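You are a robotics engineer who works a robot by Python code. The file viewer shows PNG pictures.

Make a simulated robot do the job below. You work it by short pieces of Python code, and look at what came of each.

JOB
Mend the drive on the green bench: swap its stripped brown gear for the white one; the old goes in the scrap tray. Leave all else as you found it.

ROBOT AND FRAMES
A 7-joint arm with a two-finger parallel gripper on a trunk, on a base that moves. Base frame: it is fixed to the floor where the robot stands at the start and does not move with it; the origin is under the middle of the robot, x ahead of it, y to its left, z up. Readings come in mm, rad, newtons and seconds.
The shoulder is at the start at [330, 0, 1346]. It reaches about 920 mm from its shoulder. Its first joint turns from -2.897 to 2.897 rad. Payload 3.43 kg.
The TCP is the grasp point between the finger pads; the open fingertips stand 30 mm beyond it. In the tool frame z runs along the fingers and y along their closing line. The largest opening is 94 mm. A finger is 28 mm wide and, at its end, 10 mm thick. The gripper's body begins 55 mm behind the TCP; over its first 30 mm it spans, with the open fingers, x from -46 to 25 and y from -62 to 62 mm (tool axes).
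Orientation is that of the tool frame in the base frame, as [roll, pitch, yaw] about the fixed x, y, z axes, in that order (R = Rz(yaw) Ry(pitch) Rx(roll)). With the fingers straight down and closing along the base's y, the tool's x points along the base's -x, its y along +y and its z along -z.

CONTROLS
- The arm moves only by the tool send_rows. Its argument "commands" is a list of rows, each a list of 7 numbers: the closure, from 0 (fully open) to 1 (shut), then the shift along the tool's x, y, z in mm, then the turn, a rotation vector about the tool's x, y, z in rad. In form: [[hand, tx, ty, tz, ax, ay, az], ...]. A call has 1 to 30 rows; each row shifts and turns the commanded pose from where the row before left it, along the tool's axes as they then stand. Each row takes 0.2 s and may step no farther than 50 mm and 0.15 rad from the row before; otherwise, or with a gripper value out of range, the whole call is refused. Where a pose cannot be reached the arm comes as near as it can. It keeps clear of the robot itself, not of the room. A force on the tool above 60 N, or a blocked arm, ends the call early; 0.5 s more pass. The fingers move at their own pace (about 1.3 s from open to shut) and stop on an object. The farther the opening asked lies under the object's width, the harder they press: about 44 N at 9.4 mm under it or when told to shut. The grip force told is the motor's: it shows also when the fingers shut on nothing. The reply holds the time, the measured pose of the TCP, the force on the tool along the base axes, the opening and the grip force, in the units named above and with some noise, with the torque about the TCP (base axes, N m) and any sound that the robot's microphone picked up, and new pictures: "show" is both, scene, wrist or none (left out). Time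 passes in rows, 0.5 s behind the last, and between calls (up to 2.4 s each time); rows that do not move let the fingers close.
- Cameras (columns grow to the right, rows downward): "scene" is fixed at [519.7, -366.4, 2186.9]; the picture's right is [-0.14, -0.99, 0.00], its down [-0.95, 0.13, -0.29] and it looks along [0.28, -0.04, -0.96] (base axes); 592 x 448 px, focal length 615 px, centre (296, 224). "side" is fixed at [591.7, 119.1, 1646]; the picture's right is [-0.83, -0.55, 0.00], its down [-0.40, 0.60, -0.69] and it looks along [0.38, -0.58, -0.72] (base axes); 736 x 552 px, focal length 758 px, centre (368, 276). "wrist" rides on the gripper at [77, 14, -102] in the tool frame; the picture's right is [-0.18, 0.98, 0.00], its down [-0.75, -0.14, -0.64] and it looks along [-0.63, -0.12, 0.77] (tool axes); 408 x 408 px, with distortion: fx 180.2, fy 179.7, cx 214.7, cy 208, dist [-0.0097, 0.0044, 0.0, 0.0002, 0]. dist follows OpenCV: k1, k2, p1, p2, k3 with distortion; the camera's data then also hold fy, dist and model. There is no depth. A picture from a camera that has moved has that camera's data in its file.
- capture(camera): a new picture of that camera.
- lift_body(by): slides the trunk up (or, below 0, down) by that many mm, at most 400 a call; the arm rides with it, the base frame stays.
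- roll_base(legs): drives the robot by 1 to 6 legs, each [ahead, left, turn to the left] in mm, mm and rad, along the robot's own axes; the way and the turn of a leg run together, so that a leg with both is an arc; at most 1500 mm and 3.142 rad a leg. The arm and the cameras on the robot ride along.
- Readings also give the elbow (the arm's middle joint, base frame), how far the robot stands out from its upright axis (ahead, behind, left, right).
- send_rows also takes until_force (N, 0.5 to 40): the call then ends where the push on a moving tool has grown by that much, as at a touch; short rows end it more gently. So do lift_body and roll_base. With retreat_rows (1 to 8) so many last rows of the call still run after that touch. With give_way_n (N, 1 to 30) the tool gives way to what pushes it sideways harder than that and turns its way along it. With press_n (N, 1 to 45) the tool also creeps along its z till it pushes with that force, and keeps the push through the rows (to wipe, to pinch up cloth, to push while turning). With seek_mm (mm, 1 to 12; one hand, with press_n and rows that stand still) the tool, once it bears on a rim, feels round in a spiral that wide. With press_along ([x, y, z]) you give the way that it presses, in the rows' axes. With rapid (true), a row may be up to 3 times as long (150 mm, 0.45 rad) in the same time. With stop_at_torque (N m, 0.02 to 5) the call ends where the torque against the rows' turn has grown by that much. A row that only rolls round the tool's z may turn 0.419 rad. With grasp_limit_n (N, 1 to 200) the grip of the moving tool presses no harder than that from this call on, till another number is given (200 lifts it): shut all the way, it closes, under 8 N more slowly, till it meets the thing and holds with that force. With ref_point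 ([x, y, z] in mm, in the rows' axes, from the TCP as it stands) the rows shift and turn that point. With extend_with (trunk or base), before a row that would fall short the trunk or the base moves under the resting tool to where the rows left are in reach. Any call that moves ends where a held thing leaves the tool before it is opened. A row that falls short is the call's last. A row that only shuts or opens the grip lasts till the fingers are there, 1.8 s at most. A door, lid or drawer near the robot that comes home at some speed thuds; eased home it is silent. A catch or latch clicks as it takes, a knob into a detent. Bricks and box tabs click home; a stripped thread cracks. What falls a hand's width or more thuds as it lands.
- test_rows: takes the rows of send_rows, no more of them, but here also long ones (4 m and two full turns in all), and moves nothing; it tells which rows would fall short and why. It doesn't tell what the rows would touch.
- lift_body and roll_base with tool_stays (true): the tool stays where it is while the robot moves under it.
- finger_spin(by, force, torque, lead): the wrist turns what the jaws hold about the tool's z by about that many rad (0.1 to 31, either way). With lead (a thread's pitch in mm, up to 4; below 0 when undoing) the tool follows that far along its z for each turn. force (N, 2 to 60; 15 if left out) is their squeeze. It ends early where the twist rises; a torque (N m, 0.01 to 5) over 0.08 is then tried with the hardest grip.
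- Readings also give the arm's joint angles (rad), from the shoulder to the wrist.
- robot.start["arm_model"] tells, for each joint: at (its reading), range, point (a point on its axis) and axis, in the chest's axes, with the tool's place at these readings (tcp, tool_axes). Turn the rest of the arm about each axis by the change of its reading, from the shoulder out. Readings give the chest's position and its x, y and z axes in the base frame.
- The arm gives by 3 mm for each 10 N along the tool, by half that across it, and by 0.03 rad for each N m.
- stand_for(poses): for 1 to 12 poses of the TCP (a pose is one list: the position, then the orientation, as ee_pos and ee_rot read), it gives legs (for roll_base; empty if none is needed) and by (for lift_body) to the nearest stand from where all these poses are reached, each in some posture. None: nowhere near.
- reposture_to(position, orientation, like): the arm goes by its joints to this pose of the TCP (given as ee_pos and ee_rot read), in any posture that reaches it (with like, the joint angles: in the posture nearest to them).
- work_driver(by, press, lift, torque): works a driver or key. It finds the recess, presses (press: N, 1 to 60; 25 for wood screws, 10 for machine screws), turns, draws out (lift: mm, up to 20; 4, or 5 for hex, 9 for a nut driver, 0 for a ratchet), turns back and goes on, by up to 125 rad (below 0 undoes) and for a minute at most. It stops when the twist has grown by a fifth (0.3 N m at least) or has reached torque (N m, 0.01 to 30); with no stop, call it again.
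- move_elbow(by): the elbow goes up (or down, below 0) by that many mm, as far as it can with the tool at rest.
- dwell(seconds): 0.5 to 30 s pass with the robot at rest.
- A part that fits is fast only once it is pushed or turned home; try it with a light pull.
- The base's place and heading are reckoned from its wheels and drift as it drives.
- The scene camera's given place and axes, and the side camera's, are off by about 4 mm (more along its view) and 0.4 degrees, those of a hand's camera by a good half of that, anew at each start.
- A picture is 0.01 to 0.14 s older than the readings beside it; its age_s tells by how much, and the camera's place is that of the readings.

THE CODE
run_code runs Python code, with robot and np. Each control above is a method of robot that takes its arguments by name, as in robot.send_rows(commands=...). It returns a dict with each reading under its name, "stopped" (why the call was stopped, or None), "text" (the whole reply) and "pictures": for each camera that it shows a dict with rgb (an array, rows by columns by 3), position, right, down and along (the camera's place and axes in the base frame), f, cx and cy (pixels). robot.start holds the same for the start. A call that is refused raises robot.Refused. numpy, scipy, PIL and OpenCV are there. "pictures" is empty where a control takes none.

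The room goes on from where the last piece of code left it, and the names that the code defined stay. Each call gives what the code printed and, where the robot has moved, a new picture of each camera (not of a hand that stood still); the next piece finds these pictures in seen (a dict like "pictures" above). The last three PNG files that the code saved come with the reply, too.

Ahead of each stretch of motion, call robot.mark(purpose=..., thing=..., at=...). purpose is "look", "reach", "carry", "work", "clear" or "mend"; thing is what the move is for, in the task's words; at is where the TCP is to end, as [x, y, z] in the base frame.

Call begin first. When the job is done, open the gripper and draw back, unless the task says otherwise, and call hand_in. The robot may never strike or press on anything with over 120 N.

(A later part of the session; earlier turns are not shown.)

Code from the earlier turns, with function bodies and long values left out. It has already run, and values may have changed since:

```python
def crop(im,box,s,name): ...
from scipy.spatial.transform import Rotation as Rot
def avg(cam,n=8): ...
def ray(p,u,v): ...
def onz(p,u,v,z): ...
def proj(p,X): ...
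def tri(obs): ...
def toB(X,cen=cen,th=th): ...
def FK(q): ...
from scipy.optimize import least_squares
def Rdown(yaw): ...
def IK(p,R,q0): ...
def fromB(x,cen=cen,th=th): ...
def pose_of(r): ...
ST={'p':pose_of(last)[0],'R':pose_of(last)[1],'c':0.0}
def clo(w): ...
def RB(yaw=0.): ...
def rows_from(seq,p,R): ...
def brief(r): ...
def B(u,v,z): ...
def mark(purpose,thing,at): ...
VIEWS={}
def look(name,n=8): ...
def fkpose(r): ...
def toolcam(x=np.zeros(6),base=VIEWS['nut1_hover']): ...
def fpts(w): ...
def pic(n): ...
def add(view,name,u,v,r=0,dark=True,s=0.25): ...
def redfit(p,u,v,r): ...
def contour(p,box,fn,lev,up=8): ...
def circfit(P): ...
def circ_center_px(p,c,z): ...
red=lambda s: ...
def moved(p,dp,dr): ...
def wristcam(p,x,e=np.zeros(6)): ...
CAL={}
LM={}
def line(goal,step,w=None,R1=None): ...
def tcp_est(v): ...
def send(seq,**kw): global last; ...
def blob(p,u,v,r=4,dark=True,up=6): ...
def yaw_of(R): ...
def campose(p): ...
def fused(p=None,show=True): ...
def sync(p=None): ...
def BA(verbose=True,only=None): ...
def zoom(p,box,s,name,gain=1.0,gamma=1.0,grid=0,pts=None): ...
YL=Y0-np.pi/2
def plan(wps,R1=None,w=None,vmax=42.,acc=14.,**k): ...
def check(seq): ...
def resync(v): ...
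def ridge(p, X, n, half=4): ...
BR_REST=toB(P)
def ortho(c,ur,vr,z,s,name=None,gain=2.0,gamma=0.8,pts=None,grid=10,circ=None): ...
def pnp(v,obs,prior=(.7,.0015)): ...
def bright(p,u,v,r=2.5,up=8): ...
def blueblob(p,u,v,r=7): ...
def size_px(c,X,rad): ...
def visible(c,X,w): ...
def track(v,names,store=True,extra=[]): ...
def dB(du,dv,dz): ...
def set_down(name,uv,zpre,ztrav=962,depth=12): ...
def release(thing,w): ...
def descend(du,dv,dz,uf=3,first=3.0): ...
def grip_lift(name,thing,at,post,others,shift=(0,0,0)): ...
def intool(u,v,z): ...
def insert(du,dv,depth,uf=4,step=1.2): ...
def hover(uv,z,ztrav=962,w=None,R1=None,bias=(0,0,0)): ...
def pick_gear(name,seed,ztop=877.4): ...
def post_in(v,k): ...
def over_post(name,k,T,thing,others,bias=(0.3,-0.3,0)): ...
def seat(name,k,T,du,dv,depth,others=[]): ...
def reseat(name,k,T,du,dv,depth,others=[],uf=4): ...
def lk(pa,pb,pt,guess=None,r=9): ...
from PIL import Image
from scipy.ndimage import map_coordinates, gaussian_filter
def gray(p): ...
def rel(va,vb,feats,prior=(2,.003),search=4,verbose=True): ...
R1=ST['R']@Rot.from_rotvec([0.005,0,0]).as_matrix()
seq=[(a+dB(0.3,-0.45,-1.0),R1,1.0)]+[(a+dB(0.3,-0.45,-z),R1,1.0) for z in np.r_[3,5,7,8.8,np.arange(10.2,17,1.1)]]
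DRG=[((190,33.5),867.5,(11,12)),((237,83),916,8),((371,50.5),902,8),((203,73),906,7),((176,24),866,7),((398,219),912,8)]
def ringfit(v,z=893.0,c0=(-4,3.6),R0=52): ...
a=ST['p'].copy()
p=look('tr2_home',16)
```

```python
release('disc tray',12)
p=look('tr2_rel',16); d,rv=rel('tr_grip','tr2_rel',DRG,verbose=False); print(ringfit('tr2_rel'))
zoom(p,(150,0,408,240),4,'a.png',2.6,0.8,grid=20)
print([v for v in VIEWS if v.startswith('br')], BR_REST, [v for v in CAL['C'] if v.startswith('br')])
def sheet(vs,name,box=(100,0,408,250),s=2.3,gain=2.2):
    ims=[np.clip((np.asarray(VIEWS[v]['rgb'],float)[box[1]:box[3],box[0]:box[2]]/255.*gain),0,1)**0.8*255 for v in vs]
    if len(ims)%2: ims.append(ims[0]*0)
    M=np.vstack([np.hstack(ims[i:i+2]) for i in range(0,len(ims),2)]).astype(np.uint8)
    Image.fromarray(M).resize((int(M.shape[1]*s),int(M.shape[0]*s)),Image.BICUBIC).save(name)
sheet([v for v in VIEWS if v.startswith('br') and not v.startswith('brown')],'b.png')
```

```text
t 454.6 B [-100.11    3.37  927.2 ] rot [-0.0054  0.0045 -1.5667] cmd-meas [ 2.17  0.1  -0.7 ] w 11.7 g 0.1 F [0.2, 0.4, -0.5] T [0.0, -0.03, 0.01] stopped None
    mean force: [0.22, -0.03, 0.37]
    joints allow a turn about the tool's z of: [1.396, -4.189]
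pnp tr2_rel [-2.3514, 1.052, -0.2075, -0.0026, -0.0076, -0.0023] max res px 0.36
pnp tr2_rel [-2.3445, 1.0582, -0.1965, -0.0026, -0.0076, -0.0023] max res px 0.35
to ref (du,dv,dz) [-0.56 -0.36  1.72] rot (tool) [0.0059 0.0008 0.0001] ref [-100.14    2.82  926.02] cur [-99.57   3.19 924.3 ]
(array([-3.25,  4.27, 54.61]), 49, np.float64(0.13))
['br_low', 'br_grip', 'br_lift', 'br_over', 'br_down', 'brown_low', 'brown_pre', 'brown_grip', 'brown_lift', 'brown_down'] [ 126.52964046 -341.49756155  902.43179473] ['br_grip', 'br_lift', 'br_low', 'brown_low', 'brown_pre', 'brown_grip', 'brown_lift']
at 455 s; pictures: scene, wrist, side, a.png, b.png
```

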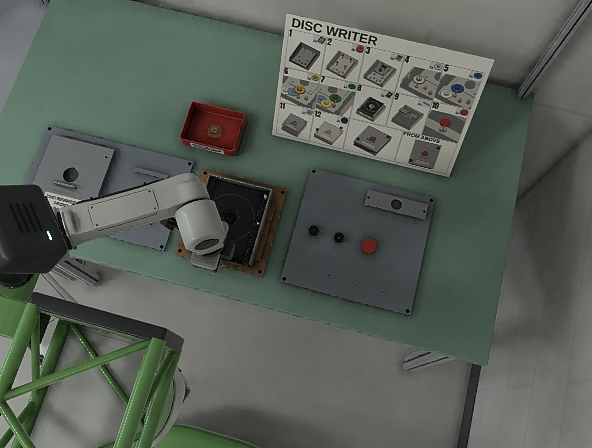

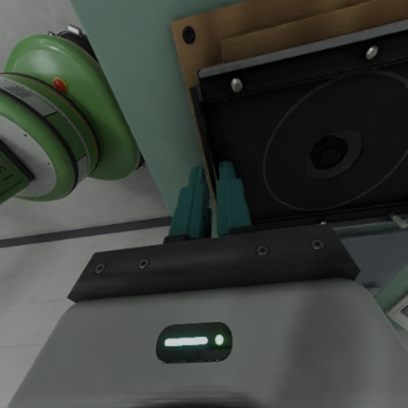

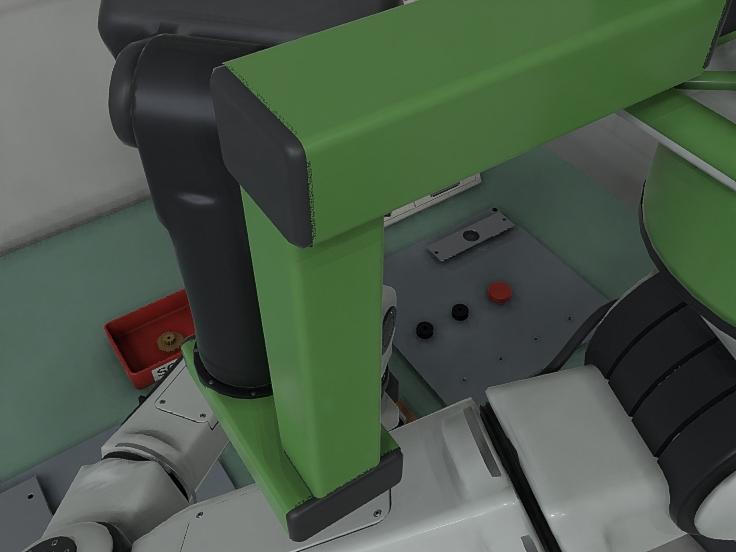

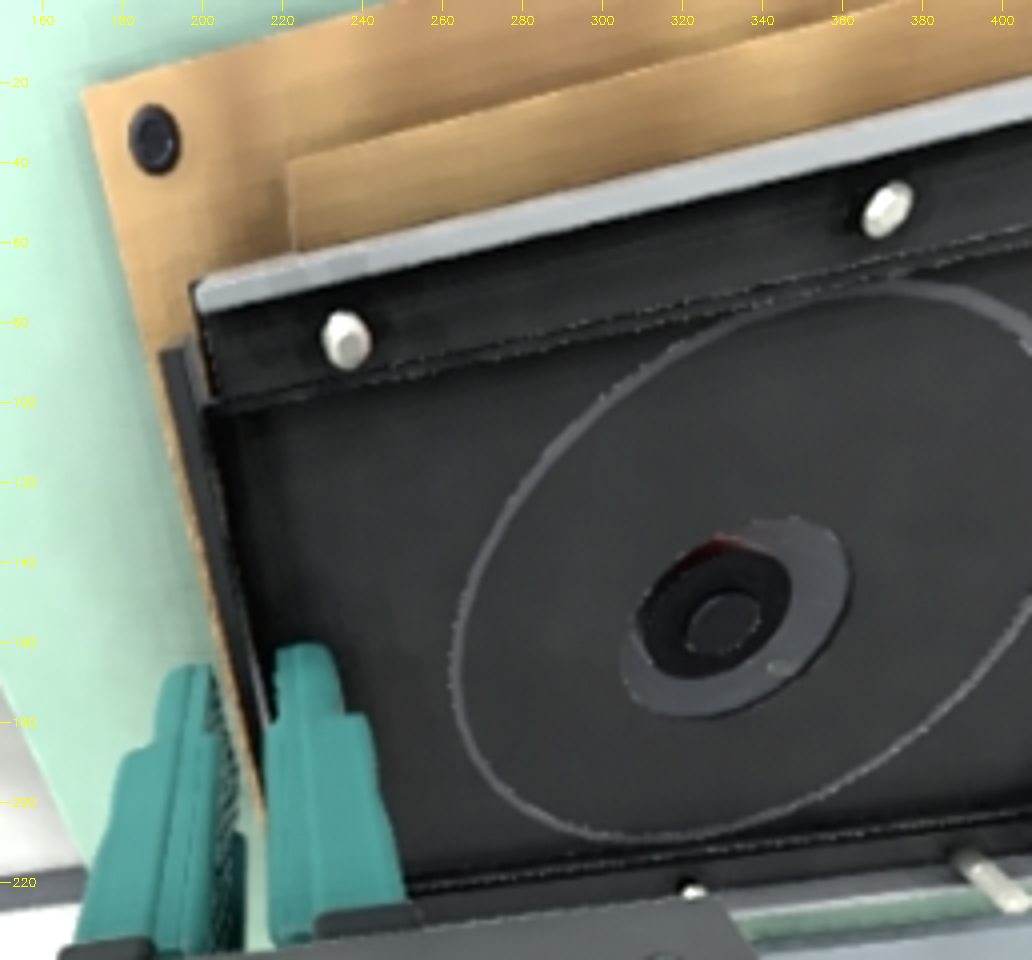

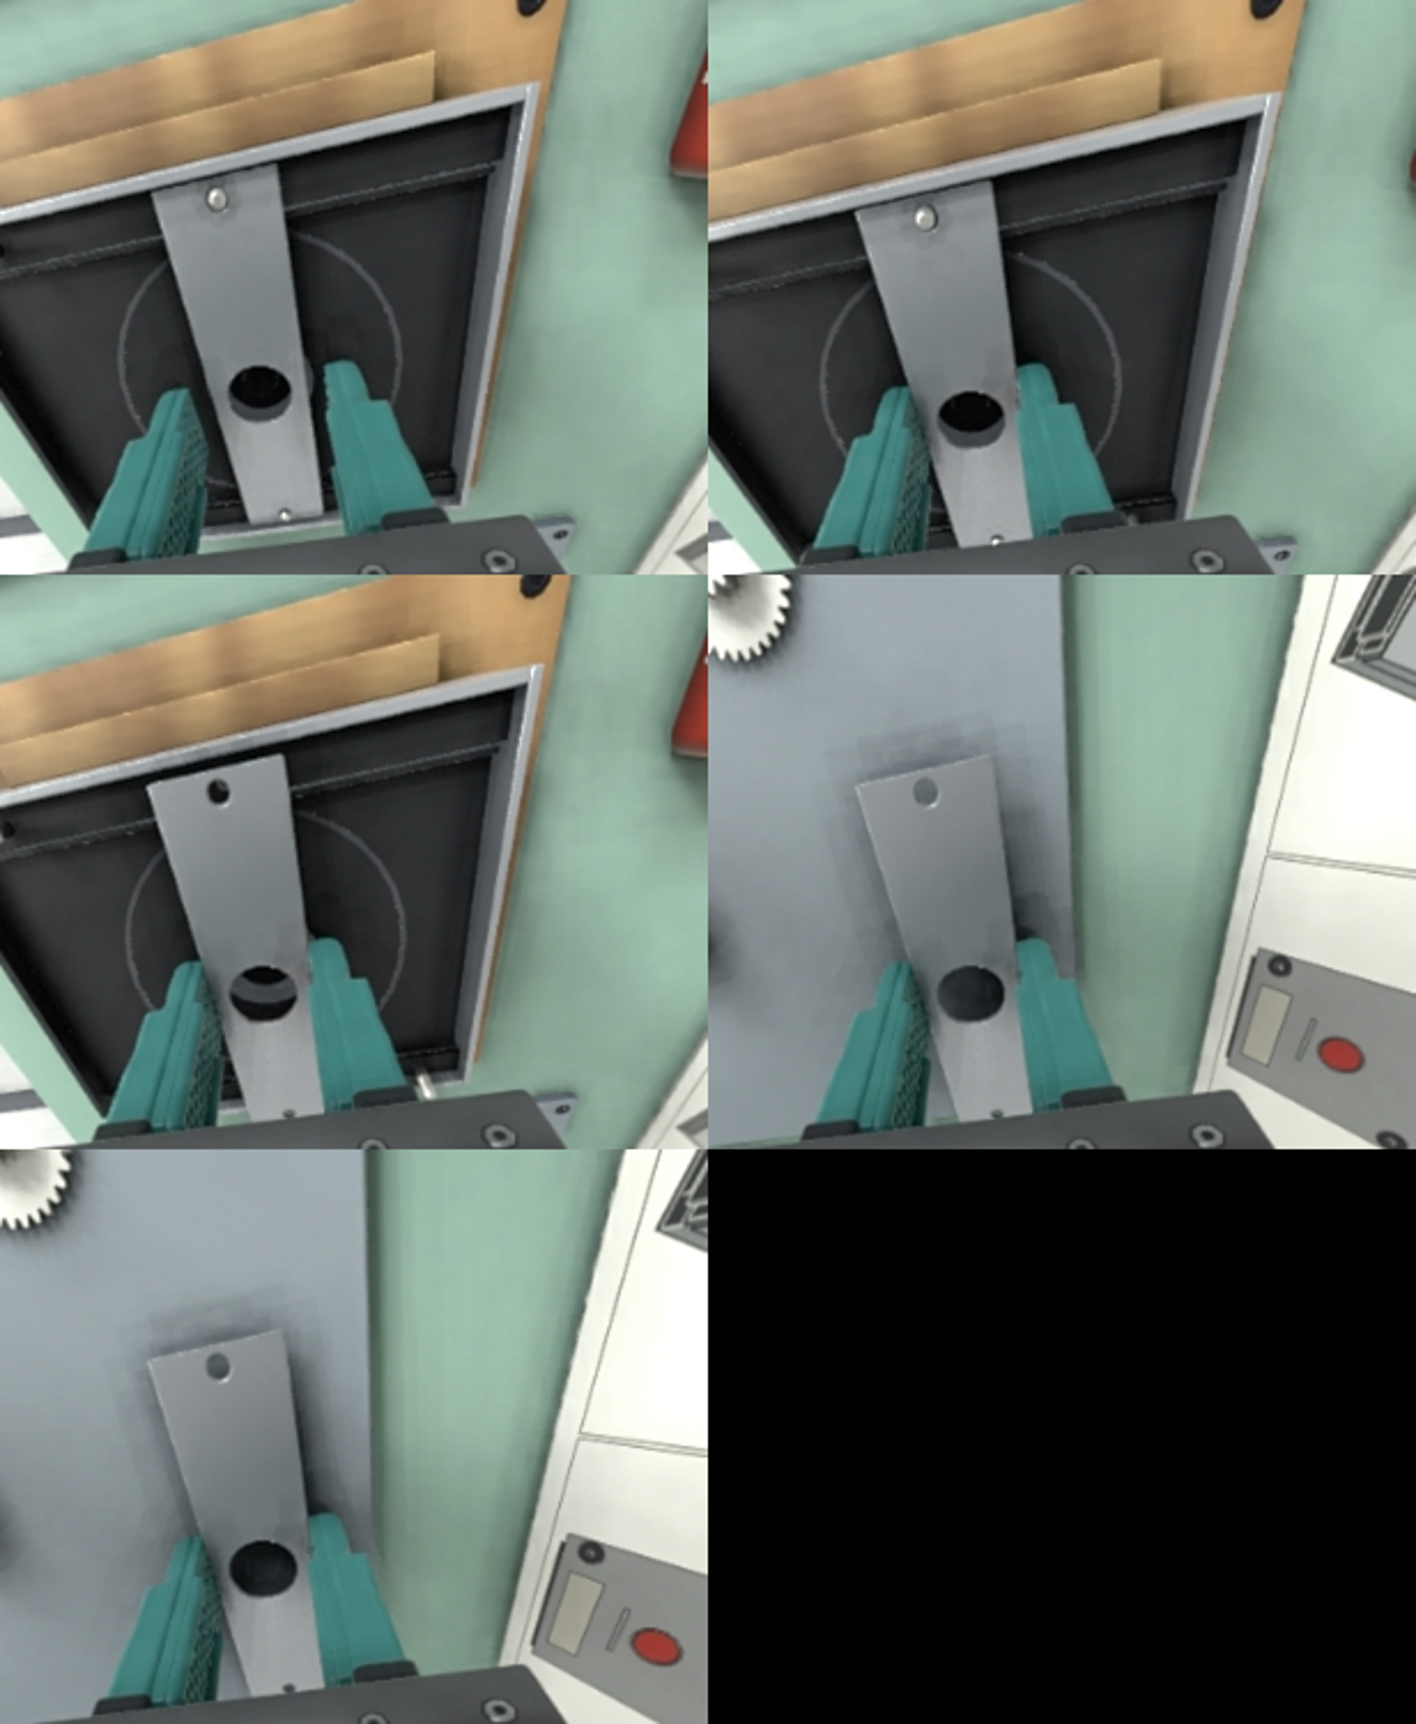

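```python
ST['p']=B(-99.3,3.3,926.0)
mark('reach','bridge',B(*BR_REST))
hover(BR_REST[:2],914,ztrav=965,w=47,R1=RB(YL))
p=look('br2_low',12); fused(p)
BRF=[((166,93),877.2,8),((223,80),877.2,8),((194.5,94),877.2,9),((214.5,182),877.2,(15,13)),((357,175),900,9),((375,216),900,12)]
zoom(p,(100,0,408,250),3.6,'a.png',2.2,0.8,grid=20)
zoom(VIEWS['br_down'],(100,0,408,250),3.6,'b.png',2.2,0.8,grid=20,pts=[f[0] for f in BRF])
d,rv=rel('br_down','br2_low',BRF[:4])
```

```text
16 every row is in reach
t 458.2 B [ 125.95 -340.6   915.8 ] rot [-0.0013  0.0002 -1.5657] cmd-meas [ 0.58 -0.89 -1.8 ] w 46.9 g 0.0 F [-0.1, 0.3, 0.1] T [0.03, 0.03, -0.02] stopped None
    joints allow a turn about the tool's z of: [2.269, -3.84]
   cam [ 127.61 -340.77  913.89] [-0.0019 -0.0008  0.    ] yaw -1.5673
   ee [ 125.95 -340.6   915.8 ] [-0.0007  0.0009  0.0016] yaw -1.5673
   fk [ 126.64 -340.43  916.16] [-0.0007  0.0001  0.0012] yaw -1.5673
   cmd [ 126.53 -341.5   914.  ] [0.     0.     0.0005] yaw -1.5673
pnp br2_low [0.164, 0.3046, -0.9613, -0.0004, 0.0001, 0.0001] max res px 0.26
pnp br2_low [0.1651, 0.306, -0.9497, -0.0004, 0.0001, 0.0001] max res px 0.26
[((166, 93), [-0.07, 0.01], np.float64(0.27)), ((223, 80), [0.26, -0.01], np.float64(0.22)), ((194.5, 94), [-0.17, 0.1], np.float64(0.17)), ((214.5, 182), [-0.01, -0.11], np.float64(0.17))]
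to ref (du,dv,dz) [ -0.66  -0.88 -11.21] rot (tool) [0.0001 0.0008 0.0016] ref [ 127.   -341.35  901.76] cur [ 127.66 -340.47  912.97]
at 458 s; pictures: scene, wrist, side, a.png, b.png
```

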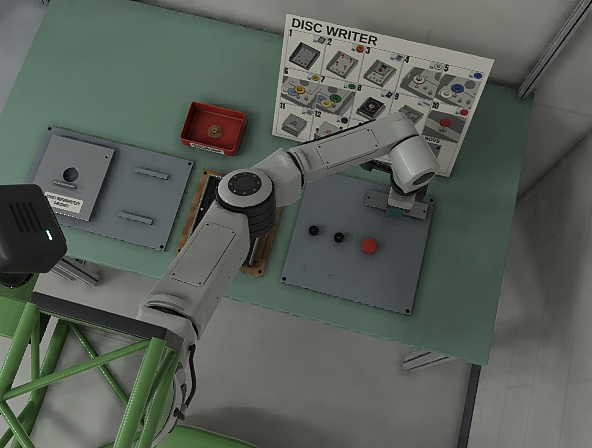

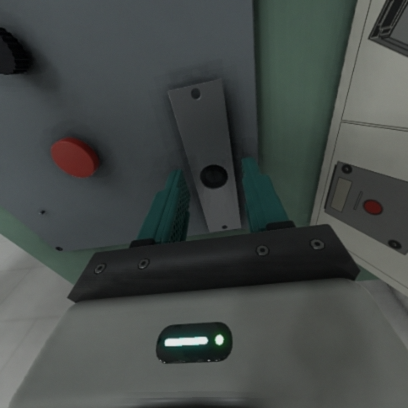

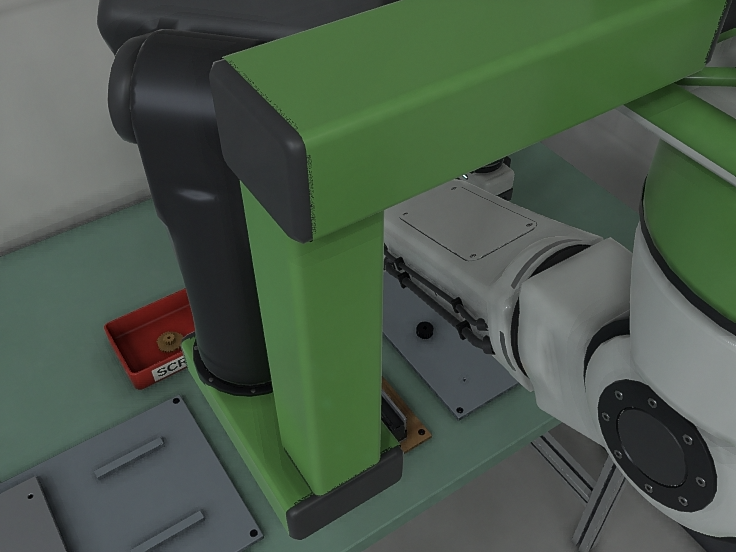

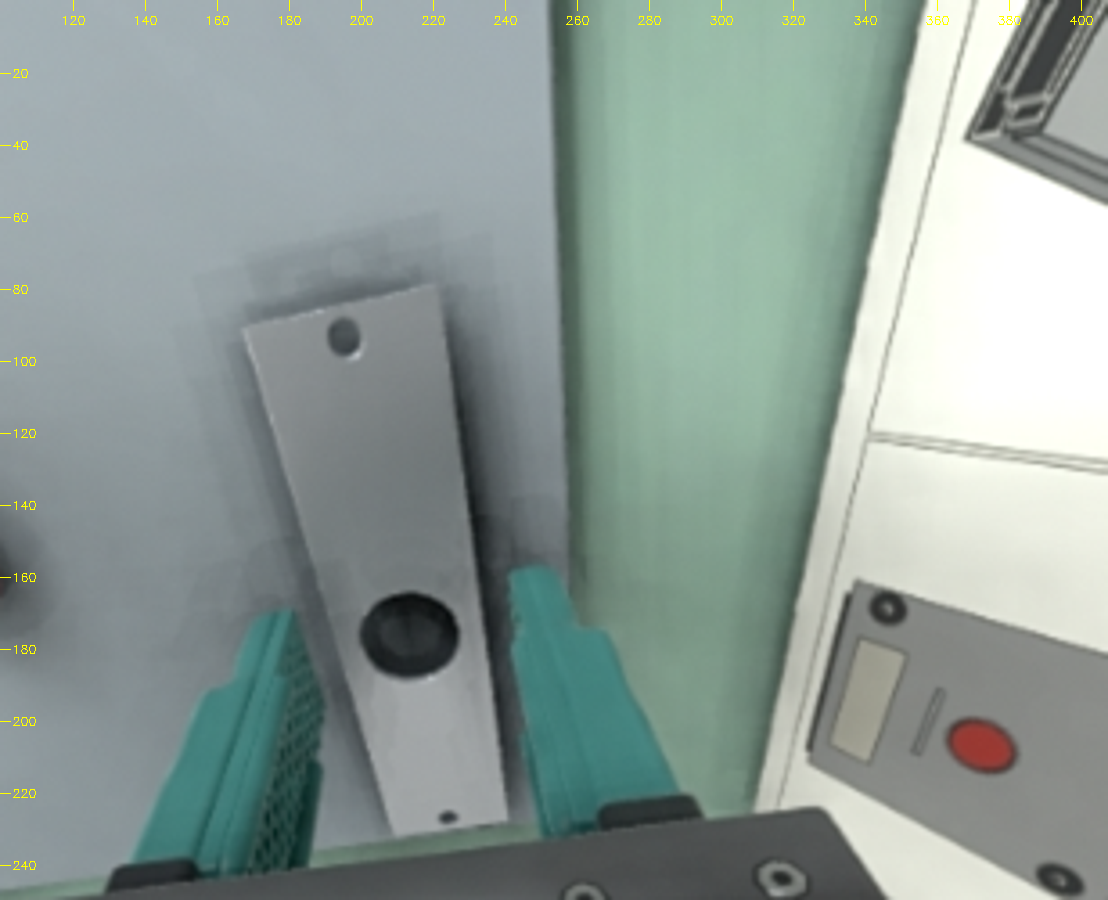

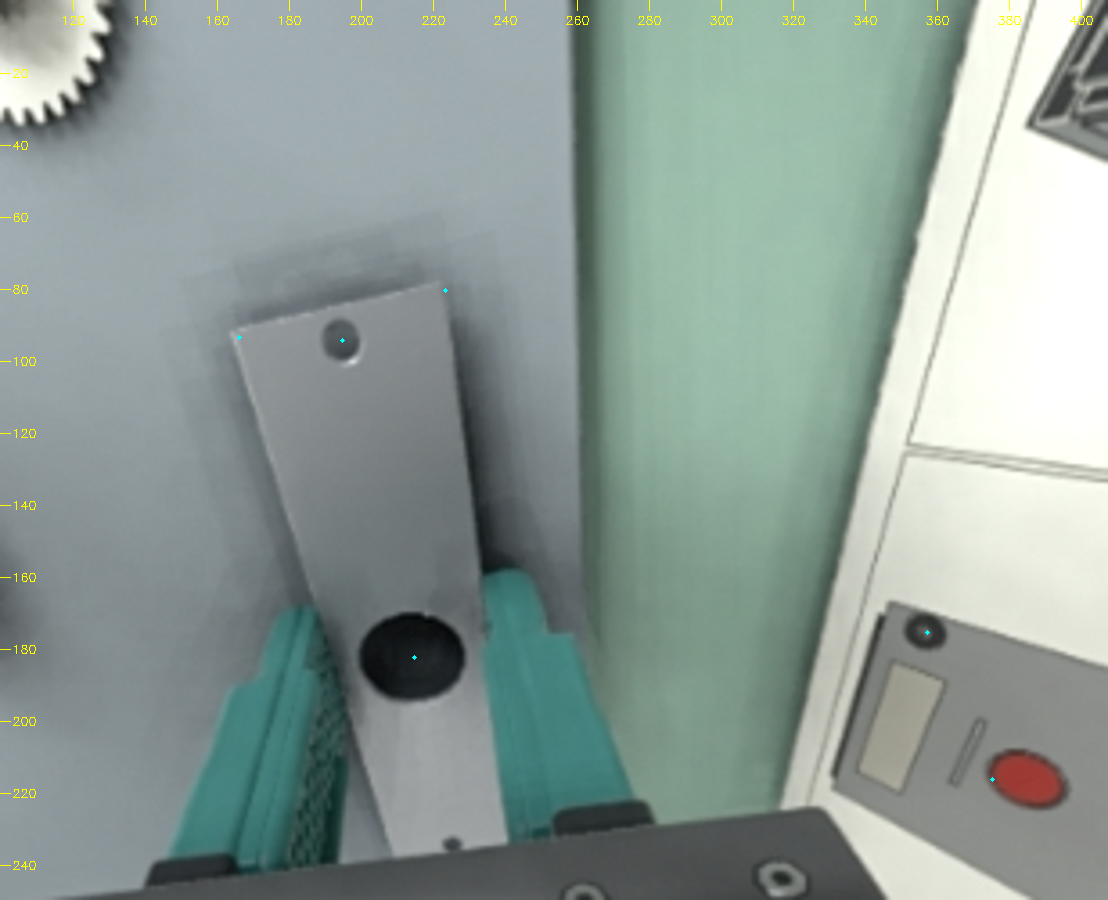

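```python
a=ST['p'].copy(); c0=ST['c']
seq=[(a+dB(-0.5*f,-0.7*f,z),ST['R'],c0+(clo(43)-c0)*g) for f,z,g in [(.6,-1.3,0),(1,-3.6,0),(1,-6.2,.3),(1,-8.8,.7),(1,-11.2,1)]]
r=send(seq,until_force=3)
p=look('br2_pre',12)
d,rv=rel('br_down','br2_pre',BRF[:4])
```

```text
t 459.6 B [ 125.53 -342.19  903.4 ] rot [-0.0013  0.0002 -1.5657] cmd-meas [ 0.5  -0.01 -0.6 ] w 42.6 g 0.0 F [0.3, -0.1, 0.0] T [0.02, 0.01, -0.02] stopped None
    joints allow a turn about the tool's z of: [2.269, -3.84]
pnp br2_pre [0.5803, -0.0348, -0.614, -0.0001, -0.0001, 0.001] max res px 0.14
pnp br2_pre [0.5815, -0.0341, -0.6168, -0.0001, -0.0001, 0.0008] max res px 0.14
[((166, 93), [0.0, 0.01], np.float64(0.17)), ((223, 80), [0.14, 0.09], np.float64(0.21)), ((194.5, 94), [-0.13, -0.08], np.float64(0.11)), ((214.5, 182), [0.0, -0.02], np.float64(0.14))]
to ref (du,dv,dz) [ 0.69  1.49 -1.02] rot (tool) [-0.0003  0.0017  0.003 ] ref [ 127.   -341.35  901.76] cur [ 126.31 -342.85  902.78]
at 460 s; pictures: scene, wrist, side
```

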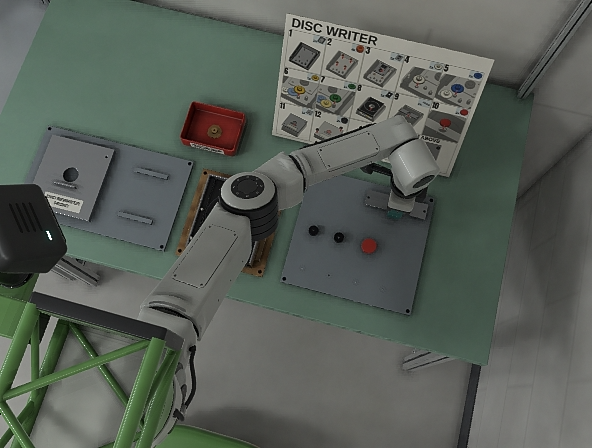

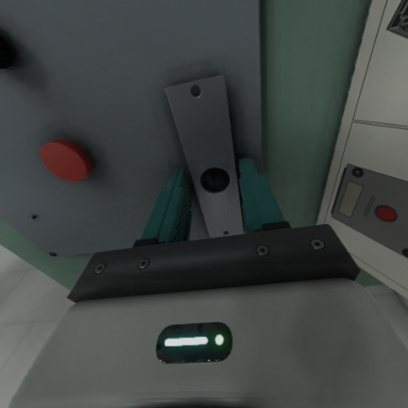

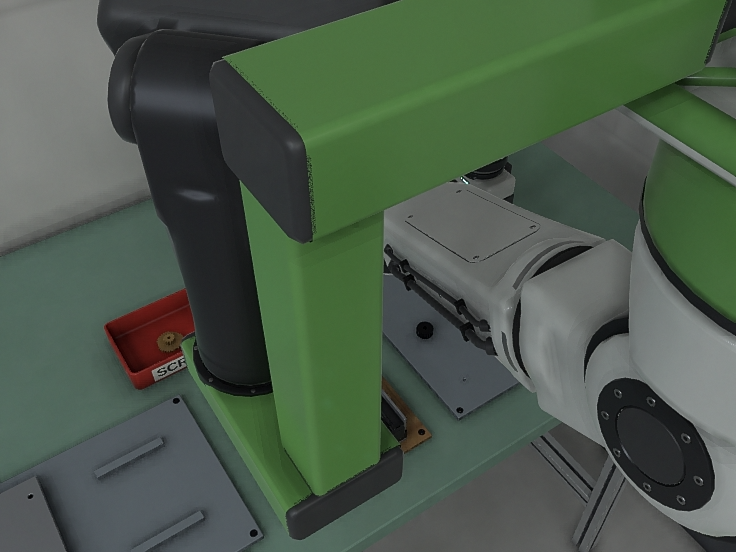

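```python
g=ST['p']+dB(0.5,1.2,-0.8)
r=send([(g,ST['R'],clo(42)),(g,ST['R'],1.0)],grasp_limit_n=25)
p=look('br2_grip',16)
BRF2=BRF[:4]+[((225.5,234),877.2,(4,2))]
d,rv=rel('br_down','br2_grip',BRF2)
for v in ('br_lift','br_down','br2_grip'):
    a=blob(VIEWS[v],225.5,234,2); b=blob(VIEWS[v],194.5,94,7); print(v,np.round(b,2),np.round(a,2),intool(*b,25.2).round(2),intool(*a,25.2).round(2))
print(toB(tcp_est('br_grip')[0]),post_in('br_grip','bpL'),post_in('br_grip','bpR'),toB(tcp_est('br_lift')[0]))
sheet(['br_grip','br_lift','br_down','br2_grip'],'a.png',box=(150,60,270,245),s=4.5)
```

```text
t 460.9 B [ 125.31 -341.41  903.3 ] rot [-0.0013  0.0002 -1.5657] cmd-meas [ 1.22  0.42 -1.3 ] w 35.1 g 25.9 F [-0.6, 0.6, 0.7] T [-0.01, 0.0, -0.01] stopped None
    joints allow a turn about the tool's z of: [2.269, -3.84]
pnp br2_grip [0.6455, 0.3276, 0.206, -0.0005, 0.0001, 0.0006] max res px 0.21
pnp br2_grip [0.6414, 0.3239, 0.1748, -0.0005, 0.0001, 0.0006] max res px 0.19
[((166, 93), [0.0, 0.01], np.float64(0.25)), ((223, 80), [0.18, -0.02], np.float64(0.23)), ((194.5, 94), [-0.2, -0.01], np.float64(0.1)), ((214.5, 182), [-0.02, -0.01], np.float64(0.06)), ((225.5, 234), [-0.02, -0.04], np.float64(0.07))]
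to ref (du,dv,dz) [-0.06 -0.55 -0.5 ] rot (tool) [-0.0017  0.0013  0.002 ] ref [ 127.   -341.35  901.76] cur [ 127.06 -340.8   902.26]
   blob off 225.5 234 226.0 236.4
br_lift [194.44  94.09] [225.5 234. ] [62.87 -0.02 25.2 ] [-65.82   0.05  25.2 ]
   blob off 225.5 234 226.0 236.2
br_down [194.28  94.04] [225.5 234. ] [62.91 -0.11 25.2 ] [-65.82   0.05  25.2 ]
   blob off 225.5 234 225.9 236.1
br2_grip [194.55  94.88] [225.5 234. ] [62.45 -0.06 25.2 ] [-65.82   0.05  25.2 ]
[ -4.22263986   5.14835337 925.4245858 ] [62.84815106 -0.04323689 21.74371727] [-65.12209541   0.0972369   22.05262703] [ -5.51505072   4.17956669 941.1375515 ]
at 461 s; pictures: scene, wrist, side, a.png
```

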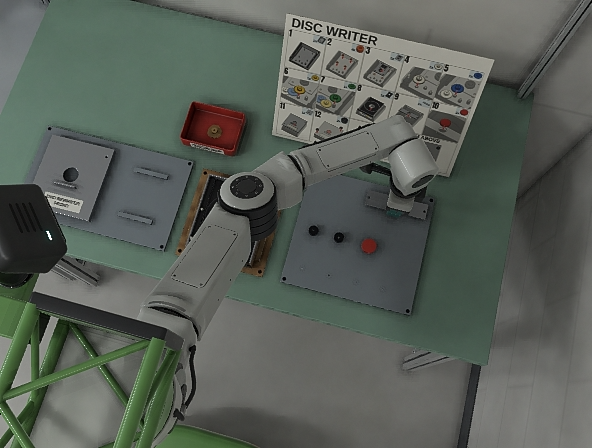

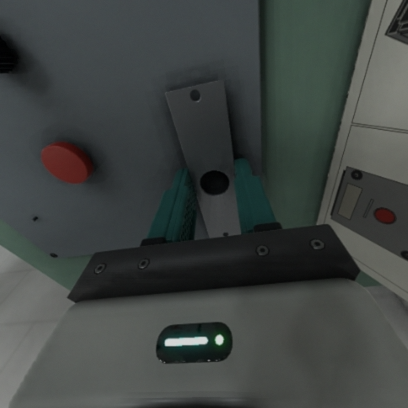

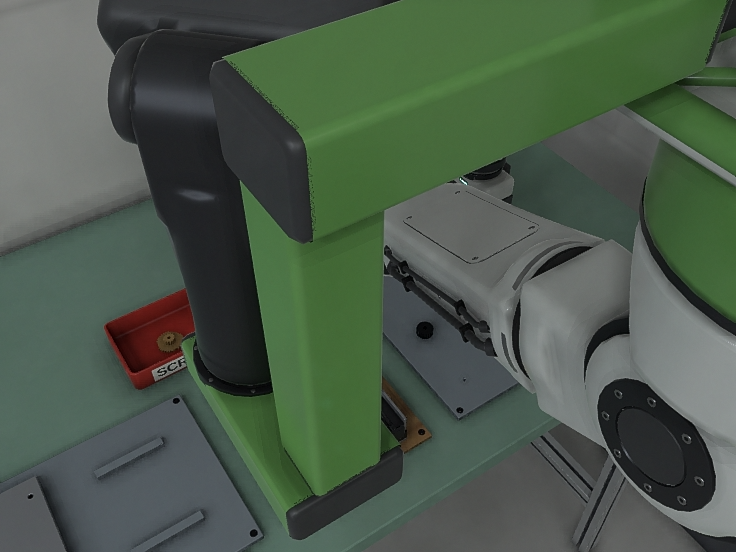

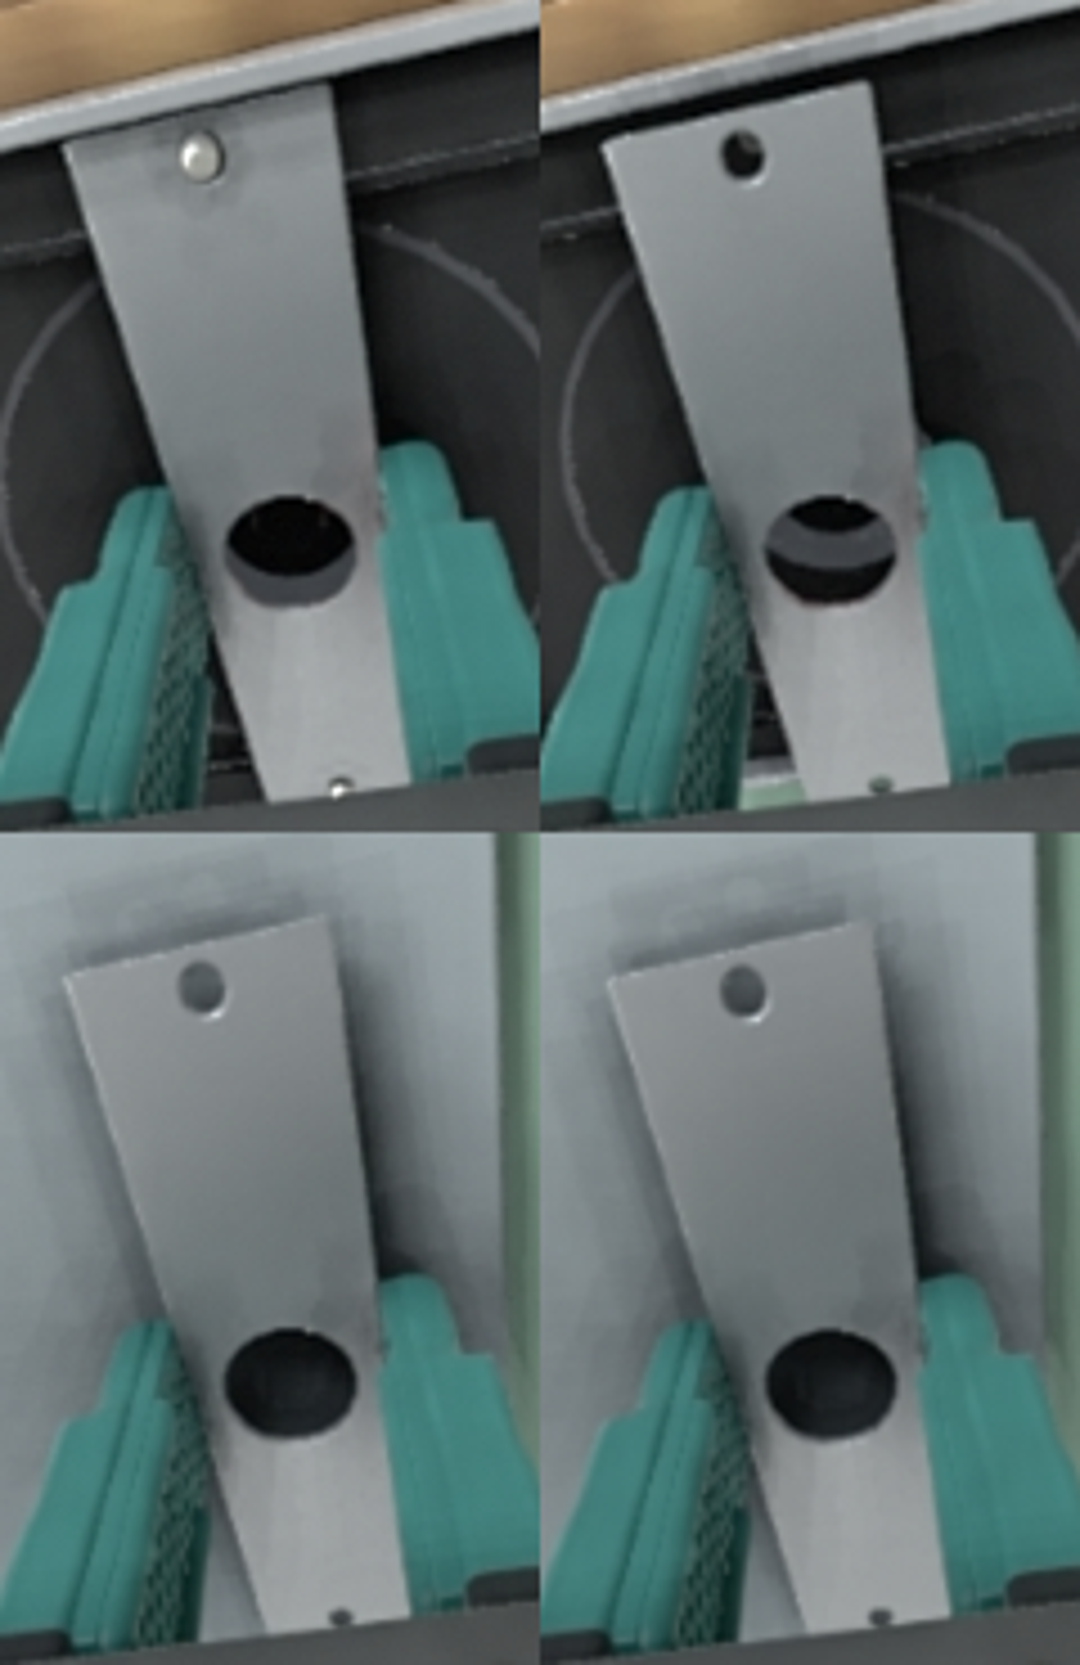

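```python
tb_,Rb_=tcp_est('br_grip'); GB=toB(tb_)+[0,0.5,0.5]
ST['p']=B(126.7,-341.0,902.3)
mark('carry','bridge',B(*GB))
seq=plan([np.r_[ST['p'][:2],966],B(GB[0],GB[1],966),B(GB[0],GB[1],940)],blend=25,vend=4,endlen=10)
check(seq); r=send(seq)
p=look('br2_near',16)
zoom(p,(100,0,408,250),3.6,'a.png',2.2,0.8,grid=20)
zoom(VIEWS['br_lift'],(100,0,408,250),3.6,'b.png',2.2,0.8,grid=20)
t,Rt=track('br2_near',['Bfl','Rfl','Bnl','Lnr'])
```

```text
16 every row is in reach
t 464.4 B [ -5.21   5.73 940.4 ] rot [-0.0013  0.0002 -1.5657] cmd-meas [ 0.99 -0.08 -0.4 ] w 35.0 g 25.6 F [-0.4, 0.3, -0.8] T [0.0, -0.02, 0.01] stopped None
    joints allow a turn about the tool's z of: [2.269, -4.189]
pnp br2_near [-0.2193, 0.005, 0.1205, 0.0, 0.0002, 0.0001] max res px 0.02
pnp br2_near [-0.22, 0.0113, 0.1228, 0.0, 0.0002, 0.0001] max res px 0.02
  used {'Bnl': [-0.0, 0.0]}
  tcp [ -4.51   5.26 938.66] tilt [-0.0018  0.0003] yaw -1.5667 cmd [ -4.22   5.65 940.  ]
at 464 s; pictures: scene, wrist, side, a.png, b.png
```

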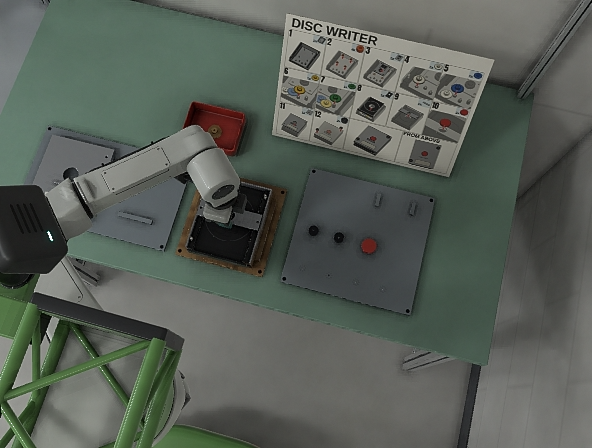

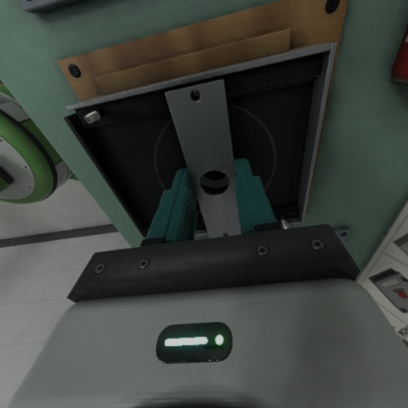

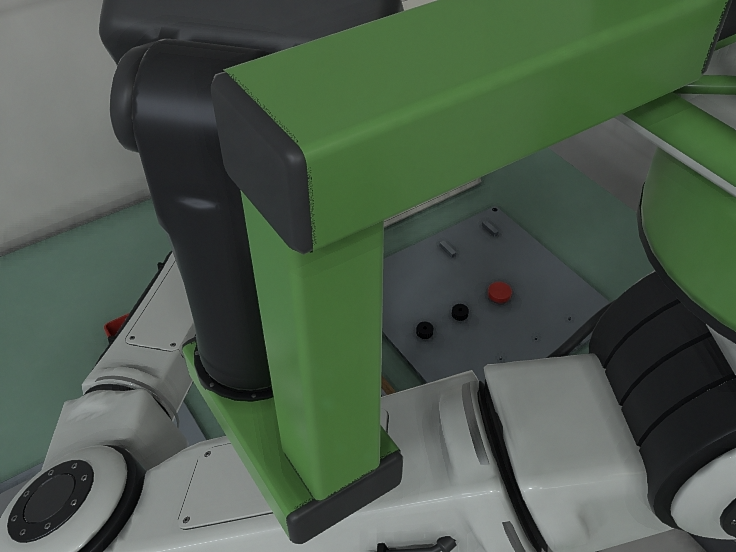

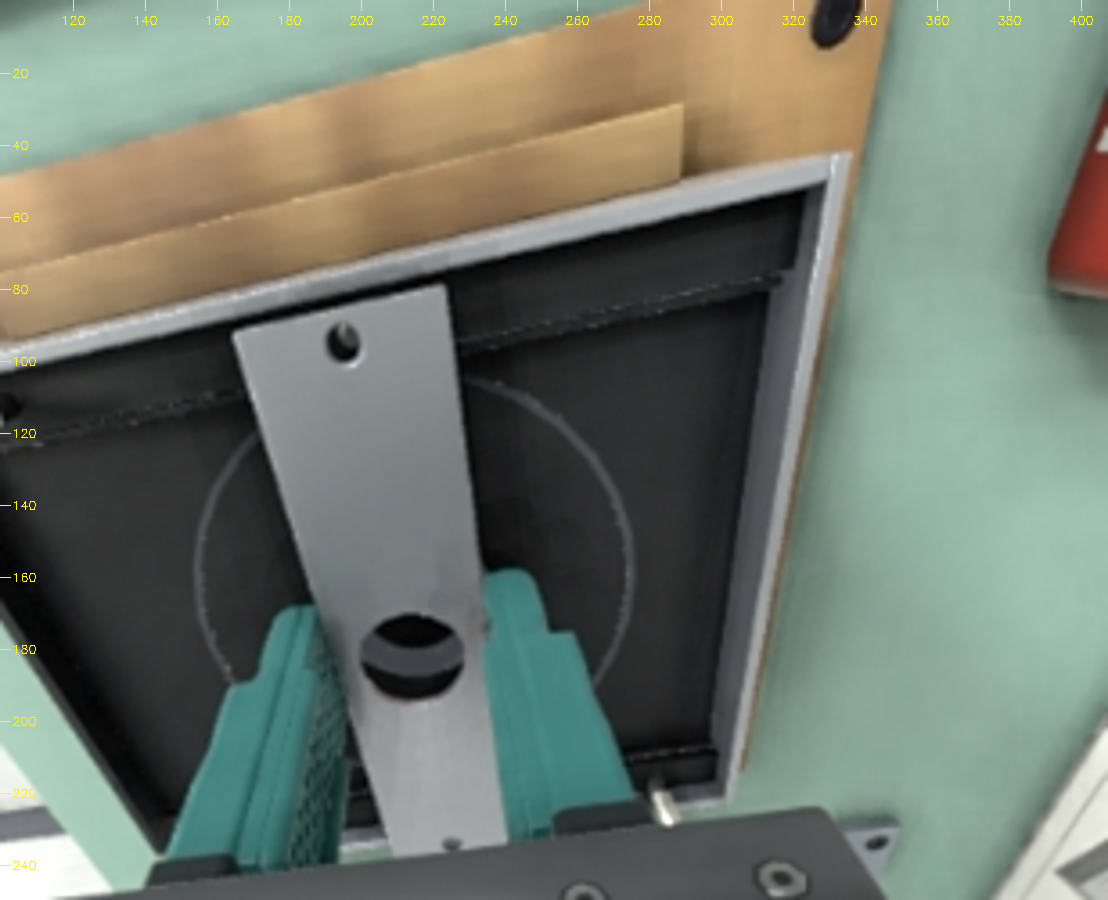

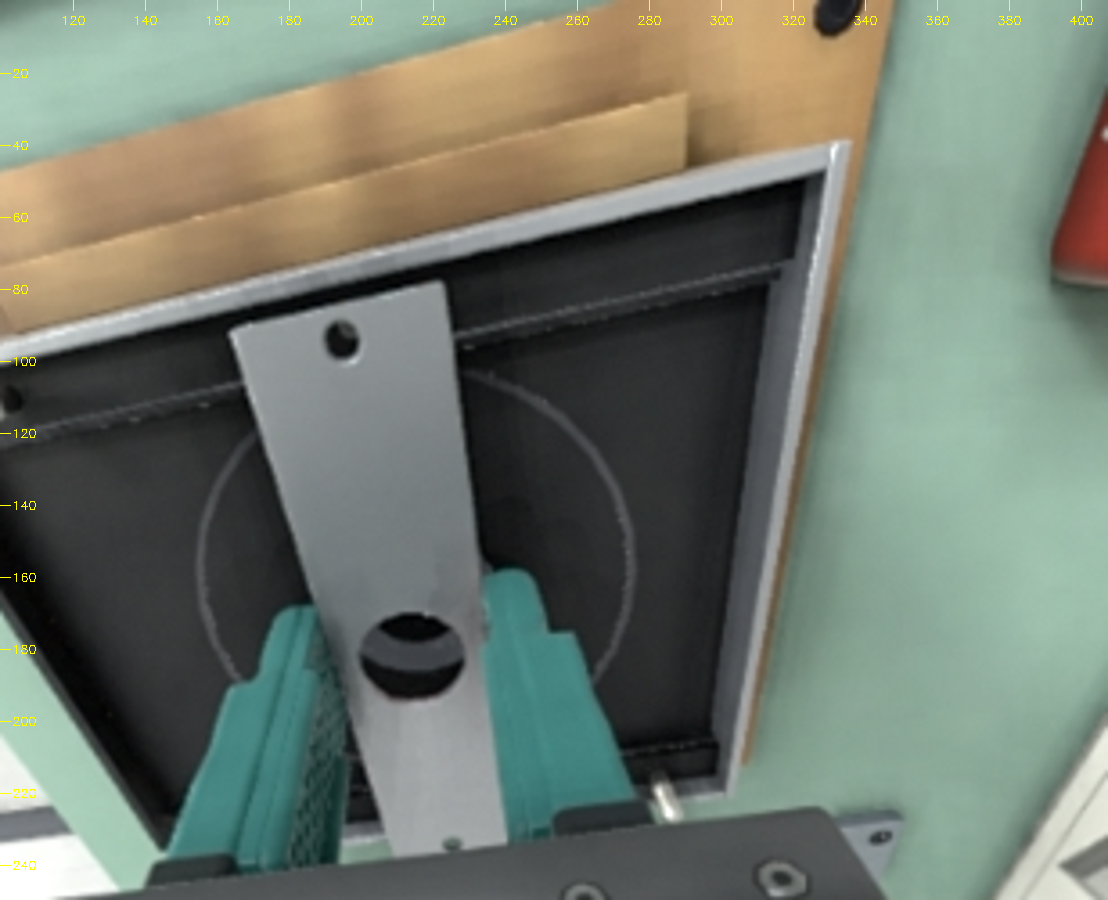

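```python
cl=CAL['C']['br_lift']
WF=[(LM['Bnl'],9),(LM['Bfl'],(8,3)),(onz(cl,329,46,906),9),(onz(cl,288,30,880),7),(LM['Rfl'],5),(onz(cl,90.5,116,914),9),(onz(cl,72,106,906),6),(onz(cl,284,220,912),(4,4))]
def feats_from(v,WF):
    c=CAL['C'][v]; out=[]
    for X,r in WF:
        q=proj(c,X)-.5; ry=r if np.isscalar(r) else r[1]
        if q[1]<ry: q[1]=ry+.5
        out.append((tuple(np.round(q,1)),X[2],r))
    return out
FB=feats_from('br_grip',WF)
zoom(VIEWS['br_grip'],(40,0,408,250),3,'a.png',2.2,0.8,grid=20,pts=[f[0] for f in FB])
d,rv=rel('br_grip','br2_near',FB); print('to go',d+[0,.5,.5]); print(post_in('br2_near','bpL'),post_in('br2_near','bpR'))
d2,rv2=rel('br_lift','br2_near',feats_from('br_lift',WF)); print(post_in('br2_near','bpL'),post_in('br2_near','bpR'))
```

```text
pnp br2_near [-1.0968, 0.2513, 0.8335, -0.0016, -0.0042, 0.0004] max res px 0.92
pnp br2_near [-1.16, 0.2494, 0.8431, -0.0016, -0.0045, 0.0004] max res px 0.93
[((np.float64(62.7), np.float64(72.1)), [-0.06, 0.1], np.float64(0.07)), ((np.float64(343.9), np.float64(3.5)), [-0.25, -0.09], np.float64(0.06)), ((np.float64(340.6), np.float64(47.0)), [0.95, -0.0], np.float64(0.1)), ((np.float64(293.5), np.float64(29.1)), [-0.44, -0.0], np.float64(0.11)), ((np.float64(349.5), np.float64(241.2)), [-0.24, 0.17], np.float64(0.24)), ((np.float64(75.2), np.float64(124.3)), [0.7, -0.02], np.float64(0.22)), ((np.float64(55.3), np.float64(113.1)), [-0.23, -0.04], np.float64(0.33)), ((np.float64(287.0), np.float64(231.9)), [3.11, 2.59], np.float64(1.03))]
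to ref (du,dv,dz) [  0.7    0.01 -13.85] rot (tool) [ 0.0041 -0.0006  0.003 ] ref [ -4.22   5.15 925.42] cur [ -4.93   5.14 939.28]
to go [  0.70456444   0.50505072 -13.35165006]
[62.85809417  0.68650745 35.63486668] [-65.11387364   0.44054109  35.86740985]
pnp br2_near [-1.2289, 0.2489, 1.3951, -0.0008, -0.0049, 0.0003] max res px 0.69
pnp br2_near [-1.3462, 0.2336, 1.4239, -0.0006, -0.0056, 0.0004] max res px 0.69
[((np.float64(76.0), np.float64(68.8)), [-0.68, 0.1], np.float64(0.06)), ((np.float64(333.0), np.float64(3.5)), [-0.33, -0.05], np.float64(0.07)), ((np.float64(328.5), np.float64(45.5)), [0.69, 0.11], np.float64(0.1)), ((np.float64(287.5), np.float64(29.5)), [-0.5, 0.1], np.float64(0.17)), ((np.float64(344.2), np.float64(232.2)), [-0.01, 0.14], np.float64(0.28)), ((np.float64(90.0), np.float64(115.5)), [0.42, -0.12], np.float64(0.14)), ((np.float64(71.5), np.float64(105.5)), [0.14, -0.18], np.float64(0.24)), ((np.float64(283.5), np.float64(219.5)), [0.06, 0.06], np.float64(0.15))]
to ref (du,dv,dz) [-0.49 -1.01  1.39] rot (tool) [ 0.0036 -0.002   0.0023] ref [ -5.52   4.18 941.14] cur [ -5.03   5.19 939.74]
[62.76003479  0.76315626 36.18814132] [-65.21211191   0.51488103  36.24970438]
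at 464 s; pictures: a.png
```

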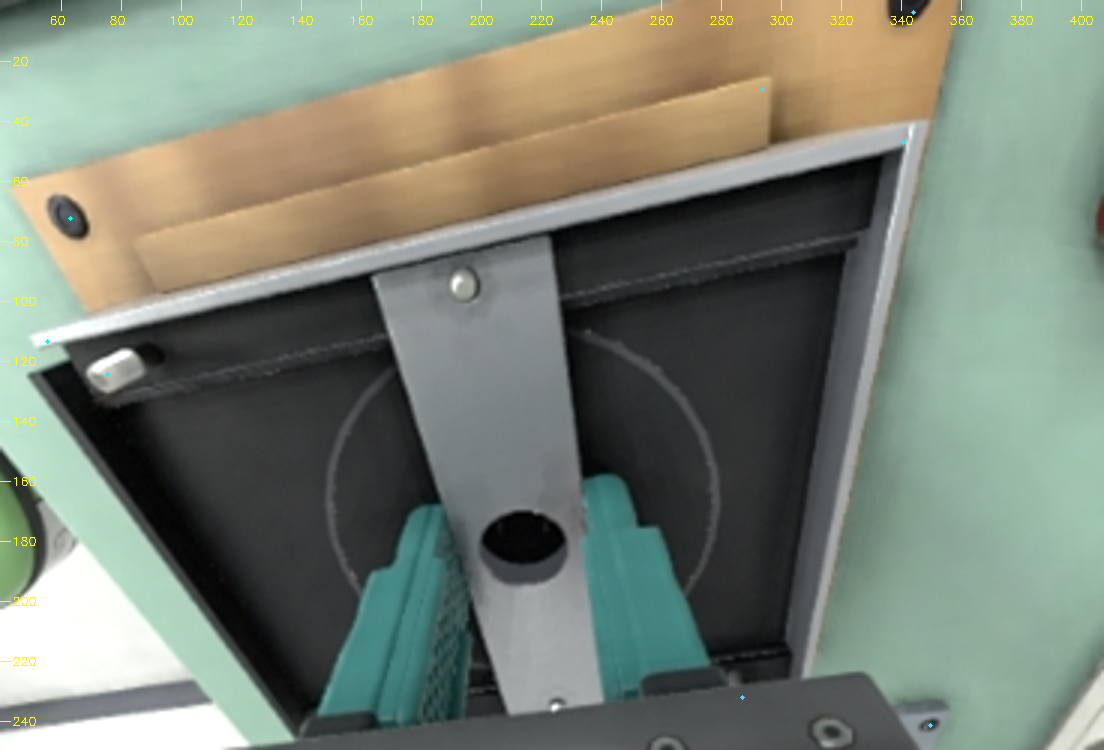

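```python
mark('work','bridge',B(*GB))
a=ST['p'].copy(); R1=ST['R']@Rot.from_rotvec([0.001,0,0.0025]).as_matrix()
r=send([(a+dB(0.55,0.4,-z),R1,1.0) for z in (1,2.6,4.2,5.8)],until_force=3)
p=look('br2_mid',16)
d,rv=rel('br_grip','br2_mid',FB[:7],verbose=False); print('to go',d+[0,.5,.5]); print(post_in('br2_mid','bpL'),post_in('br2_mid','bpR'))
zoom(p,(160,70,235,120),12,'a.png',2.2,0.8,grid=5,pts=proj(CAL['C']['br2_mid'],LM['bpL'])-.5)
```

```text
t 465.8 B [ -3.69   4.96 934.7 ] rot [-0.0038  0.0004 -1.5737] cmd-meas [ 0.02  1.09 -0.5 ] w 35.0 g 26.1 F [0.1, 0.3, -0.5] T [0.01, 0.01, 0.0] stopped None
    joints allow a turn about the tool's z of: [2.269, -4.189]
pnp br2_mid [-1.8284, 0.1998, -0.3833, -0.0016, -0.0055, 0.0018] max res px 1.05
pnp br2_mid [-1.8088, 0.2187, -0.3873, -0.0017, -0.0054, 0.0017] max res px 1.06
to ref (du,dv,dz) [-0.02  0.75 -8.83] rot (tool) [ 0.0029 -0.0007 -0.0042] ref [ -4.22   5.15 925.42] cur [ -4.2    4.4  934.25]
to go [-0.01980966  1.24705947 -8.3250376 ]
[63.59135989 -0.42735878 30.61485208] [-64.37717818   0.24477237  30.82631438]
at 466 s; pictures: scene, wrist, side, a.png
```

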